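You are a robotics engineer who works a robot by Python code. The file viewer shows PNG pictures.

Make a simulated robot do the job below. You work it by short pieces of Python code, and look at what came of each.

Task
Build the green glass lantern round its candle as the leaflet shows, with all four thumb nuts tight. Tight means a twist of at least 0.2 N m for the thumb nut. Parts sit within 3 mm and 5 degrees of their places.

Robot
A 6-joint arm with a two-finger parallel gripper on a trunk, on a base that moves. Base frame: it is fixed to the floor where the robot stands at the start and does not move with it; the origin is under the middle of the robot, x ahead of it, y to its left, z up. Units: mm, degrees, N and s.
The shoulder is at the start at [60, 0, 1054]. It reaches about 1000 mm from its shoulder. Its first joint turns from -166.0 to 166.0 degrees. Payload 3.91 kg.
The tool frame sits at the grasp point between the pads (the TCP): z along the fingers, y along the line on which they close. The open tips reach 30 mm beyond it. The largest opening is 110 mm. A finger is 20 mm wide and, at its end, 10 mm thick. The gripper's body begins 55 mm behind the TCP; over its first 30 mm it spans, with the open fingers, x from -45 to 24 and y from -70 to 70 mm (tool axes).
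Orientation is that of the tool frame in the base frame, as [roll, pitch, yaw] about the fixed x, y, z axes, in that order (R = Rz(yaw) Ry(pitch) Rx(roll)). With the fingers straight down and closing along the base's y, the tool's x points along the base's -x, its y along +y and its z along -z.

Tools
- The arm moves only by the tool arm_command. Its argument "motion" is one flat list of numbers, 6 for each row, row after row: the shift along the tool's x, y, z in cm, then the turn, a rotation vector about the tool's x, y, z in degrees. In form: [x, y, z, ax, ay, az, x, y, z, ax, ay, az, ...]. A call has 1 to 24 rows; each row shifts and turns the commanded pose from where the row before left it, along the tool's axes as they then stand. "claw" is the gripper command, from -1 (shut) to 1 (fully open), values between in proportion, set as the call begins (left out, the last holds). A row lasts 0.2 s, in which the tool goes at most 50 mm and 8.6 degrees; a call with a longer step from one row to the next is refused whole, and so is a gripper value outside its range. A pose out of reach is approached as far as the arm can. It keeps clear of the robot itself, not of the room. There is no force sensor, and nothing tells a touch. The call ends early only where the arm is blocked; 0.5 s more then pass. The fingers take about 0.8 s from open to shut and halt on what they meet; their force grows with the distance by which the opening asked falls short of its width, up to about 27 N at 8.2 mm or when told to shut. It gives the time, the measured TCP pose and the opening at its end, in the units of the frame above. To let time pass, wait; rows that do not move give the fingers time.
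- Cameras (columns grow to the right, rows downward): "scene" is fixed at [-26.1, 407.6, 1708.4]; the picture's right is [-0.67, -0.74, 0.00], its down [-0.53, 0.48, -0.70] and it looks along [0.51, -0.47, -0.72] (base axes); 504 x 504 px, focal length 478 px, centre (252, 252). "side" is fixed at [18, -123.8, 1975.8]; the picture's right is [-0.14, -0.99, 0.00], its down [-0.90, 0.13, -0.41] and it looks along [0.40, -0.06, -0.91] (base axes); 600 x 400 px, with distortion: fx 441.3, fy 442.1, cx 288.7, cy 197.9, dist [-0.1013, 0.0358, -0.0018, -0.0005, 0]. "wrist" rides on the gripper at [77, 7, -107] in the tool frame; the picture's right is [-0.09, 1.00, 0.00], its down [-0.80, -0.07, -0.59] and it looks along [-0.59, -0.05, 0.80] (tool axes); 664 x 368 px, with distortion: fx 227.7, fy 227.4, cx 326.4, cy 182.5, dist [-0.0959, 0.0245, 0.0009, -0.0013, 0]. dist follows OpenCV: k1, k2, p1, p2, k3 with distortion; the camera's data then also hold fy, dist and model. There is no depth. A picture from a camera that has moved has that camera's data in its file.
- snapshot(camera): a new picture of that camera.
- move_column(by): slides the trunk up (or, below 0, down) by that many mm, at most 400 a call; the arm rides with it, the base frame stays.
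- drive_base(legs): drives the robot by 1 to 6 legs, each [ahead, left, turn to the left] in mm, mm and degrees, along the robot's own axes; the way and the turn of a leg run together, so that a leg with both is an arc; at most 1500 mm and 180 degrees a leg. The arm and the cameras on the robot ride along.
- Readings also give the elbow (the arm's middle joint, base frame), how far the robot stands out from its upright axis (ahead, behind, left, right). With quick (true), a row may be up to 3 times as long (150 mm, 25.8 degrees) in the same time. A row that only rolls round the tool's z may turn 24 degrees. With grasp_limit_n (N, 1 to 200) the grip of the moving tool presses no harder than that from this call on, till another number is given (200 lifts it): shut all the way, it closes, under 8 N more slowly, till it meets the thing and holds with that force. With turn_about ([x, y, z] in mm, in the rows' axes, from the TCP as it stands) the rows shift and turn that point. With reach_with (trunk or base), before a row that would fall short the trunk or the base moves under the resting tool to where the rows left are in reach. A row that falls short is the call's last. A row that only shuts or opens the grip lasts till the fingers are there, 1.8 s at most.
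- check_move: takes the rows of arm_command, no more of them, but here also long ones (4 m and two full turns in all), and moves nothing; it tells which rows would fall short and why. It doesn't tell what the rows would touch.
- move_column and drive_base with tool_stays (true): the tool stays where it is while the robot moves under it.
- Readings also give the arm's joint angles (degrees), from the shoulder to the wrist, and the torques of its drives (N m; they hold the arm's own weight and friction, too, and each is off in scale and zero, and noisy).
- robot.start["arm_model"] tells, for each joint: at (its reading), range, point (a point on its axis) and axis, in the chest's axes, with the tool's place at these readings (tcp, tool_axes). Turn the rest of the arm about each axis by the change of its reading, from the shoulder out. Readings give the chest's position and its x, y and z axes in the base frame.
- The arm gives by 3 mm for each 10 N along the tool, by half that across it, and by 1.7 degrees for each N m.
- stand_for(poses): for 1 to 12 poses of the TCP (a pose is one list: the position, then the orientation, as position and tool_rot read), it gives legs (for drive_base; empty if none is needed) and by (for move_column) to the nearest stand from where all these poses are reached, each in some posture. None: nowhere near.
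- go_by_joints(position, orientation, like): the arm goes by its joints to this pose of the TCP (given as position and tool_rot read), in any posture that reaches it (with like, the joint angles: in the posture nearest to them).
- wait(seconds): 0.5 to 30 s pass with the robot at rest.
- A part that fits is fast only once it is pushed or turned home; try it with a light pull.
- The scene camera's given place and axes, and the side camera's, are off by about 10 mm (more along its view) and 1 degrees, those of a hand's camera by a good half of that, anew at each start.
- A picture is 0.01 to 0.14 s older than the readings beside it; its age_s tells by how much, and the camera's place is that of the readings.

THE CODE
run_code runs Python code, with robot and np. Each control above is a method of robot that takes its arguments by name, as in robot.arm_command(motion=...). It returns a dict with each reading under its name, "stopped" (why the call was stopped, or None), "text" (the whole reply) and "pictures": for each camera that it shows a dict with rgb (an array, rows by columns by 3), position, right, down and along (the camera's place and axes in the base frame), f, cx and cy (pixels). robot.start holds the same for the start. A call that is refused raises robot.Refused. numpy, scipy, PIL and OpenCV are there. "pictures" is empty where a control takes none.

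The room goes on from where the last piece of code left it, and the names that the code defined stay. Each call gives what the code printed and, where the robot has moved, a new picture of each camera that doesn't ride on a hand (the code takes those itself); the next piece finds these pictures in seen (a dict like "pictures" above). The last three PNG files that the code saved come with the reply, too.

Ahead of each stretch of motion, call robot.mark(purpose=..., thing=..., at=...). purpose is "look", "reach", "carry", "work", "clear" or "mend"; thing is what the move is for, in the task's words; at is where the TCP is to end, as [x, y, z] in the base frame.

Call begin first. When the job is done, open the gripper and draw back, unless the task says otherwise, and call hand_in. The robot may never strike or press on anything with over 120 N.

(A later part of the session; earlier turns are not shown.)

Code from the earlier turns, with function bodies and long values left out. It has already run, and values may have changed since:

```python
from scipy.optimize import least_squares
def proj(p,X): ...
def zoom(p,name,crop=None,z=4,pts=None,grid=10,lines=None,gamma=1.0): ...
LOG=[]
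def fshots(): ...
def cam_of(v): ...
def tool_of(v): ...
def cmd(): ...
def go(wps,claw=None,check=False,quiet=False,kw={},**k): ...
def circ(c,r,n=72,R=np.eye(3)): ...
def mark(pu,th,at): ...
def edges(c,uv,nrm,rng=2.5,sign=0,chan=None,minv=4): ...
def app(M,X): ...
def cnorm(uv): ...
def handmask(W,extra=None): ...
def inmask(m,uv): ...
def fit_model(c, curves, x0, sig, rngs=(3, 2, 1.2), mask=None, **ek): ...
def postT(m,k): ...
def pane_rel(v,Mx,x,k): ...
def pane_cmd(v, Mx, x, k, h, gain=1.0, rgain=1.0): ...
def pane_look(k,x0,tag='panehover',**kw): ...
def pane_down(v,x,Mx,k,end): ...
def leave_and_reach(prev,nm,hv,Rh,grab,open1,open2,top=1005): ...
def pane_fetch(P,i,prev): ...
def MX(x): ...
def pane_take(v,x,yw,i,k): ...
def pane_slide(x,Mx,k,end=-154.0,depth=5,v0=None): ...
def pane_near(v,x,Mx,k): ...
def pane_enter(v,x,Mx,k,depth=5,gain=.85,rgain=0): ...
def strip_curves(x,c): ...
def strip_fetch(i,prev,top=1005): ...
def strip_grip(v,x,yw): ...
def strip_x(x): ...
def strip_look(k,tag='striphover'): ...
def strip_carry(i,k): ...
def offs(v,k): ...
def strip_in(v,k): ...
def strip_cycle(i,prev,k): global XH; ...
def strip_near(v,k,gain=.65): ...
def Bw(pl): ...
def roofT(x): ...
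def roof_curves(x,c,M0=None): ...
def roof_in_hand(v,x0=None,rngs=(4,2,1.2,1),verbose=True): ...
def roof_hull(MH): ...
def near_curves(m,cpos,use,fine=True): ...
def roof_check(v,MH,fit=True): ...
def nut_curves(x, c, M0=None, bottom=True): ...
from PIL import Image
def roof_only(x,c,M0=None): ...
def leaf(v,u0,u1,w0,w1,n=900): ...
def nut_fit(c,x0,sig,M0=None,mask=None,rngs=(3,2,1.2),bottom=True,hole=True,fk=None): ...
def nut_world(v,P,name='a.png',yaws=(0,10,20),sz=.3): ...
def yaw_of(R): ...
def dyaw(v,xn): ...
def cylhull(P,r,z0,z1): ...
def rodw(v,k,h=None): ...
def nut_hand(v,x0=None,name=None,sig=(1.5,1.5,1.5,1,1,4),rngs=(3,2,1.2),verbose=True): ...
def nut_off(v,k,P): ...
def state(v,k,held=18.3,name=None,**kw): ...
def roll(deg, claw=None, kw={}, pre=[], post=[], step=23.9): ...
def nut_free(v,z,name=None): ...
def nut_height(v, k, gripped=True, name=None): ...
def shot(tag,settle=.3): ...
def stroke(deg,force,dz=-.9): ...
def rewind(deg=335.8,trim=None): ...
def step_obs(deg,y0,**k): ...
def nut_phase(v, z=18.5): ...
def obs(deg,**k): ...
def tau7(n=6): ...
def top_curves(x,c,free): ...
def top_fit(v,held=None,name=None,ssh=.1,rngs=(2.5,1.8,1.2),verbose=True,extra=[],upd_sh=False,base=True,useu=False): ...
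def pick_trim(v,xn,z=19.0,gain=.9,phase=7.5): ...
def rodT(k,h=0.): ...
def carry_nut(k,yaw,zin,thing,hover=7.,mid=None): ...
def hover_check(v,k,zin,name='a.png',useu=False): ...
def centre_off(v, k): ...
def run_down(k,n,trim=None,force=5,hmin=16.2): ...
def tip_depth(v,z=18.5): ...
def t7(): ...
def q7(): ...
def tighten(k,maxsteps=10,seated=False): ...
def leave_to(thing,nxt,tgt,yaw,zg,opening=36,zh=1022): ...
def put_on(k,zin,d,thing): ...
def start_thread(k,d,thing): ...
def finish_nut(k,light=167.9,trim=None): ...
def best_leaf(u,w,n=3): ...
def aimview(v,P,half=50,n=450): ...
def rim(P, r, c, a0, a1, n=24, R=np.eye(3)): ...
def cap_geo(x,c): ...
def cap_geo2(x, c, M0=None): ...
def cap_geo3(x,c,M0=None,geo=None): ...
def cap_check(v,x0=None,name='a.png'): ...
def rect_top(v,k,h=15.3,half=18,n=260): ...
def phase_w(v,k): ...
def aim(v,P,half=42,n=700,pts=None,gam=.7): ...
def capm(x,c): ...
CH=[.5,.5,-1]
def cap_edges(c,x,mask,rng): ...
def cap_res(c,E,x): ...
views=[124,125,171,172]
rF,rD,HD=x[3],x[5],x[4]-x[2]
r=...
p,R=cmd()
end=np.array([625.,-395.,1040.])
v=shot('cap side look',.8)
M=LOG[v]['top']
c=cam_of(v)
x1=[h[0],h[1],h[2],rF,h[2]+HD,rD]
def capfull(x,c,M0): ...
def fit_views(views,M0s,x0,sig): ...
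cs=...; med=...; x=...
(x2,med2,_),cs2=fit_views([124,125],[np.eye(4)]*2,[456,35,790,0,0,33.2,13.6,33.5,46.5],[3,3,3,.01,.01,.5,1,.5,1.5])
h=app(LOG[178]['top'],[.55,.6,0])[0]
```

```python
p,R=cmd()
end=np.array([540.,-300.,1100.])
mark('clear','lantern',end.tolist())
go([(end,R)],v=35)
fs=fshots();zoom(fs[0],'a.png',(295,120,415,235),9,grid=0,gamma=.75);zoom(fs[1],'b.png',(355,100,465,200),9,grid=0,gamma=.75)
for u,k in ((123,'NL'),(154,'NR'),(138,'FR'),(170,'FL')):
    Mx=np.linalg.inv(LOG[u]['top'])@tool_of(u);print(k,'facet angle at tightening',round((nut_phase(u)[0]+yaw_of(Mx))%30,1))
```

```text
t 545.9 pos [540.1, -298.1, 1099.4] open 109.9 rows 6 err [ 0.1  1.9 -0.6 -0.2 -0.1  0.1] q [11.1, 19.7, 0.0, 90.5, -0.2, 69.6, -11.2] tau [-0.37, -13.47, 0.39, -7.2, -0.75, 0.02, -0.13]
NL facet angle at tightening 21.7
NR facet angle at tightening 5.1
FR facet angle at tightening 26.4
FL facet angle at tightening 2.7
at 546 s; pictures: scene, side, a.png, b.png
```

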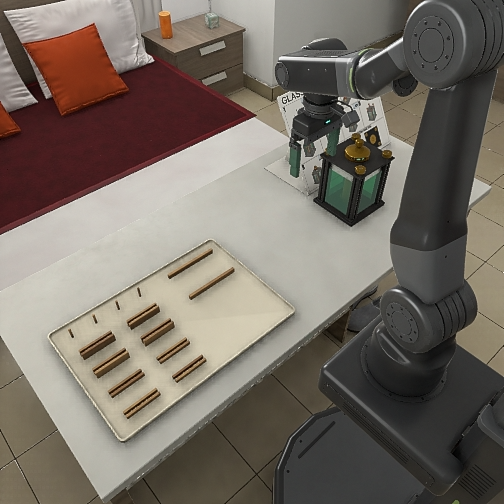

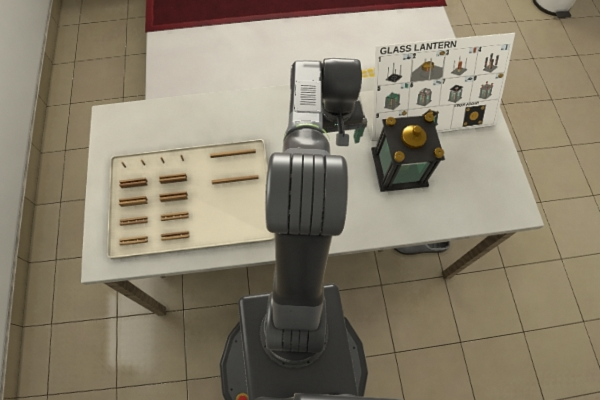

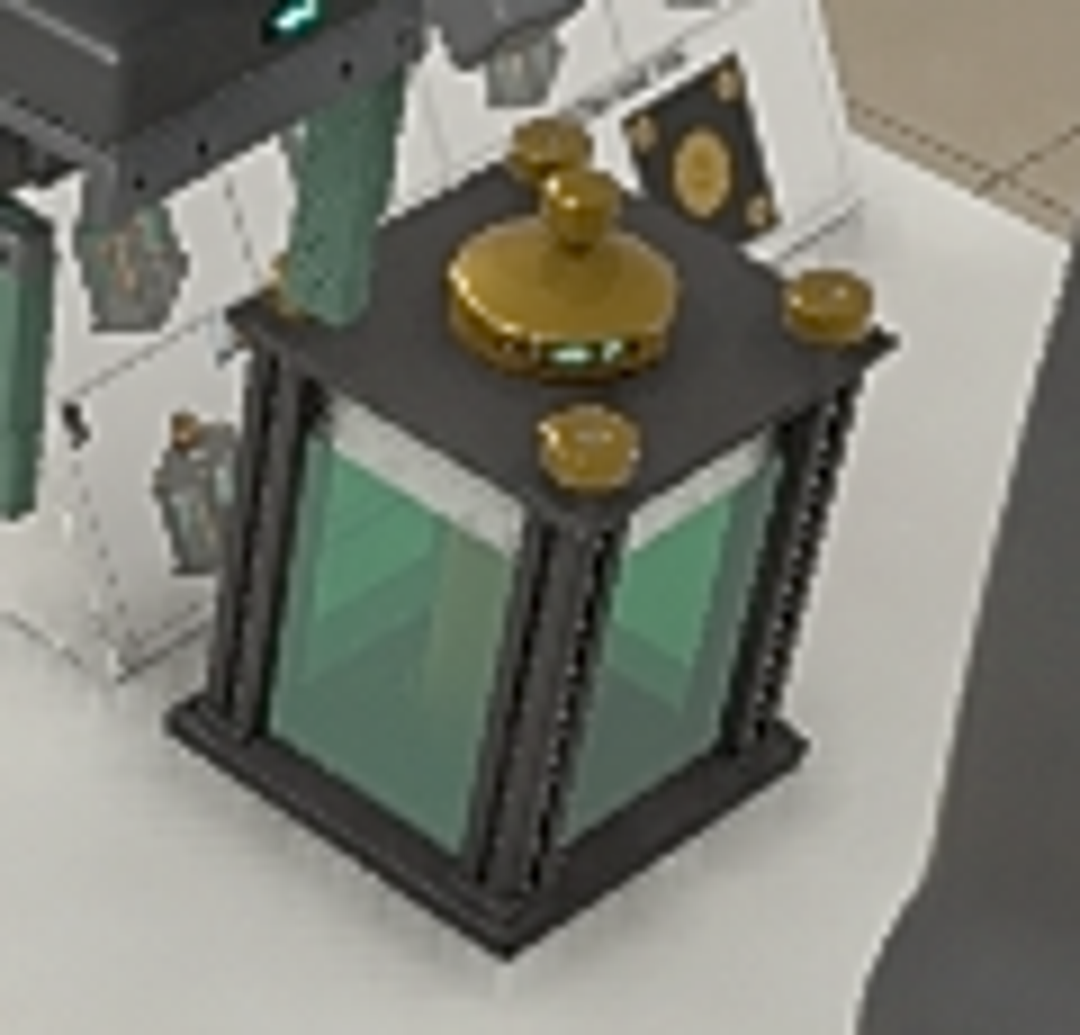

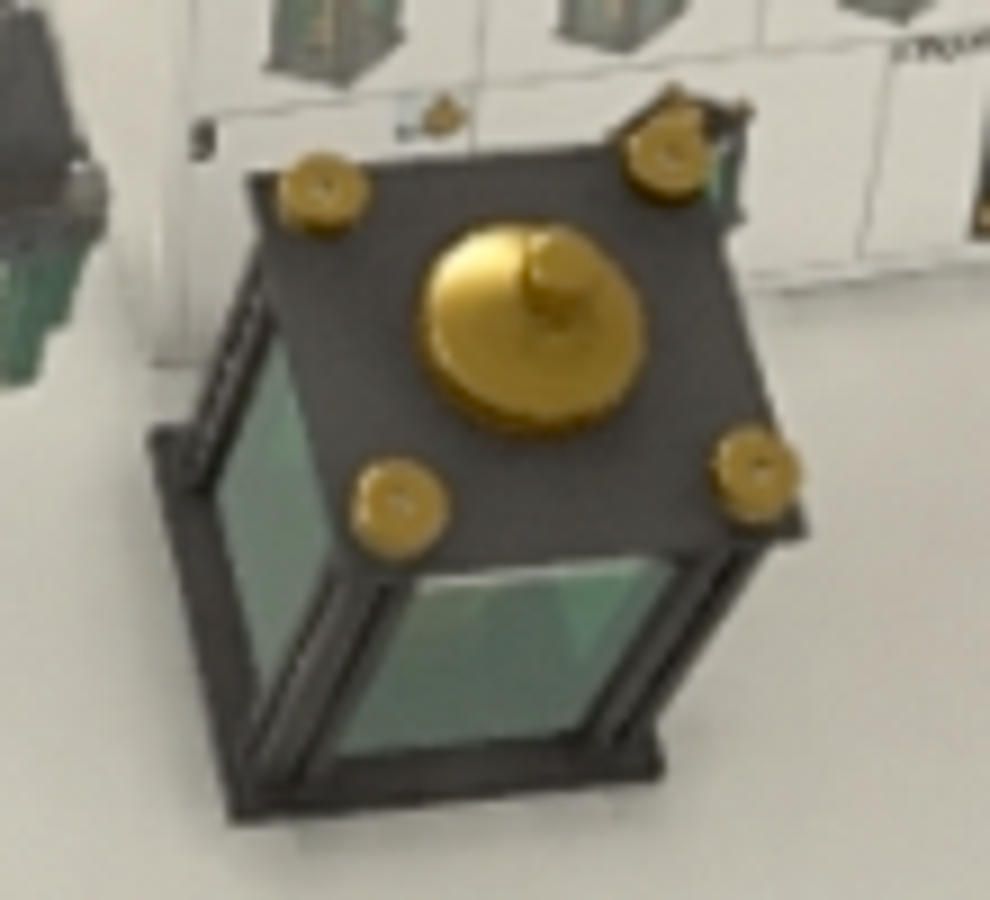

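Request:
hand_in()

```text
Handed in.
```

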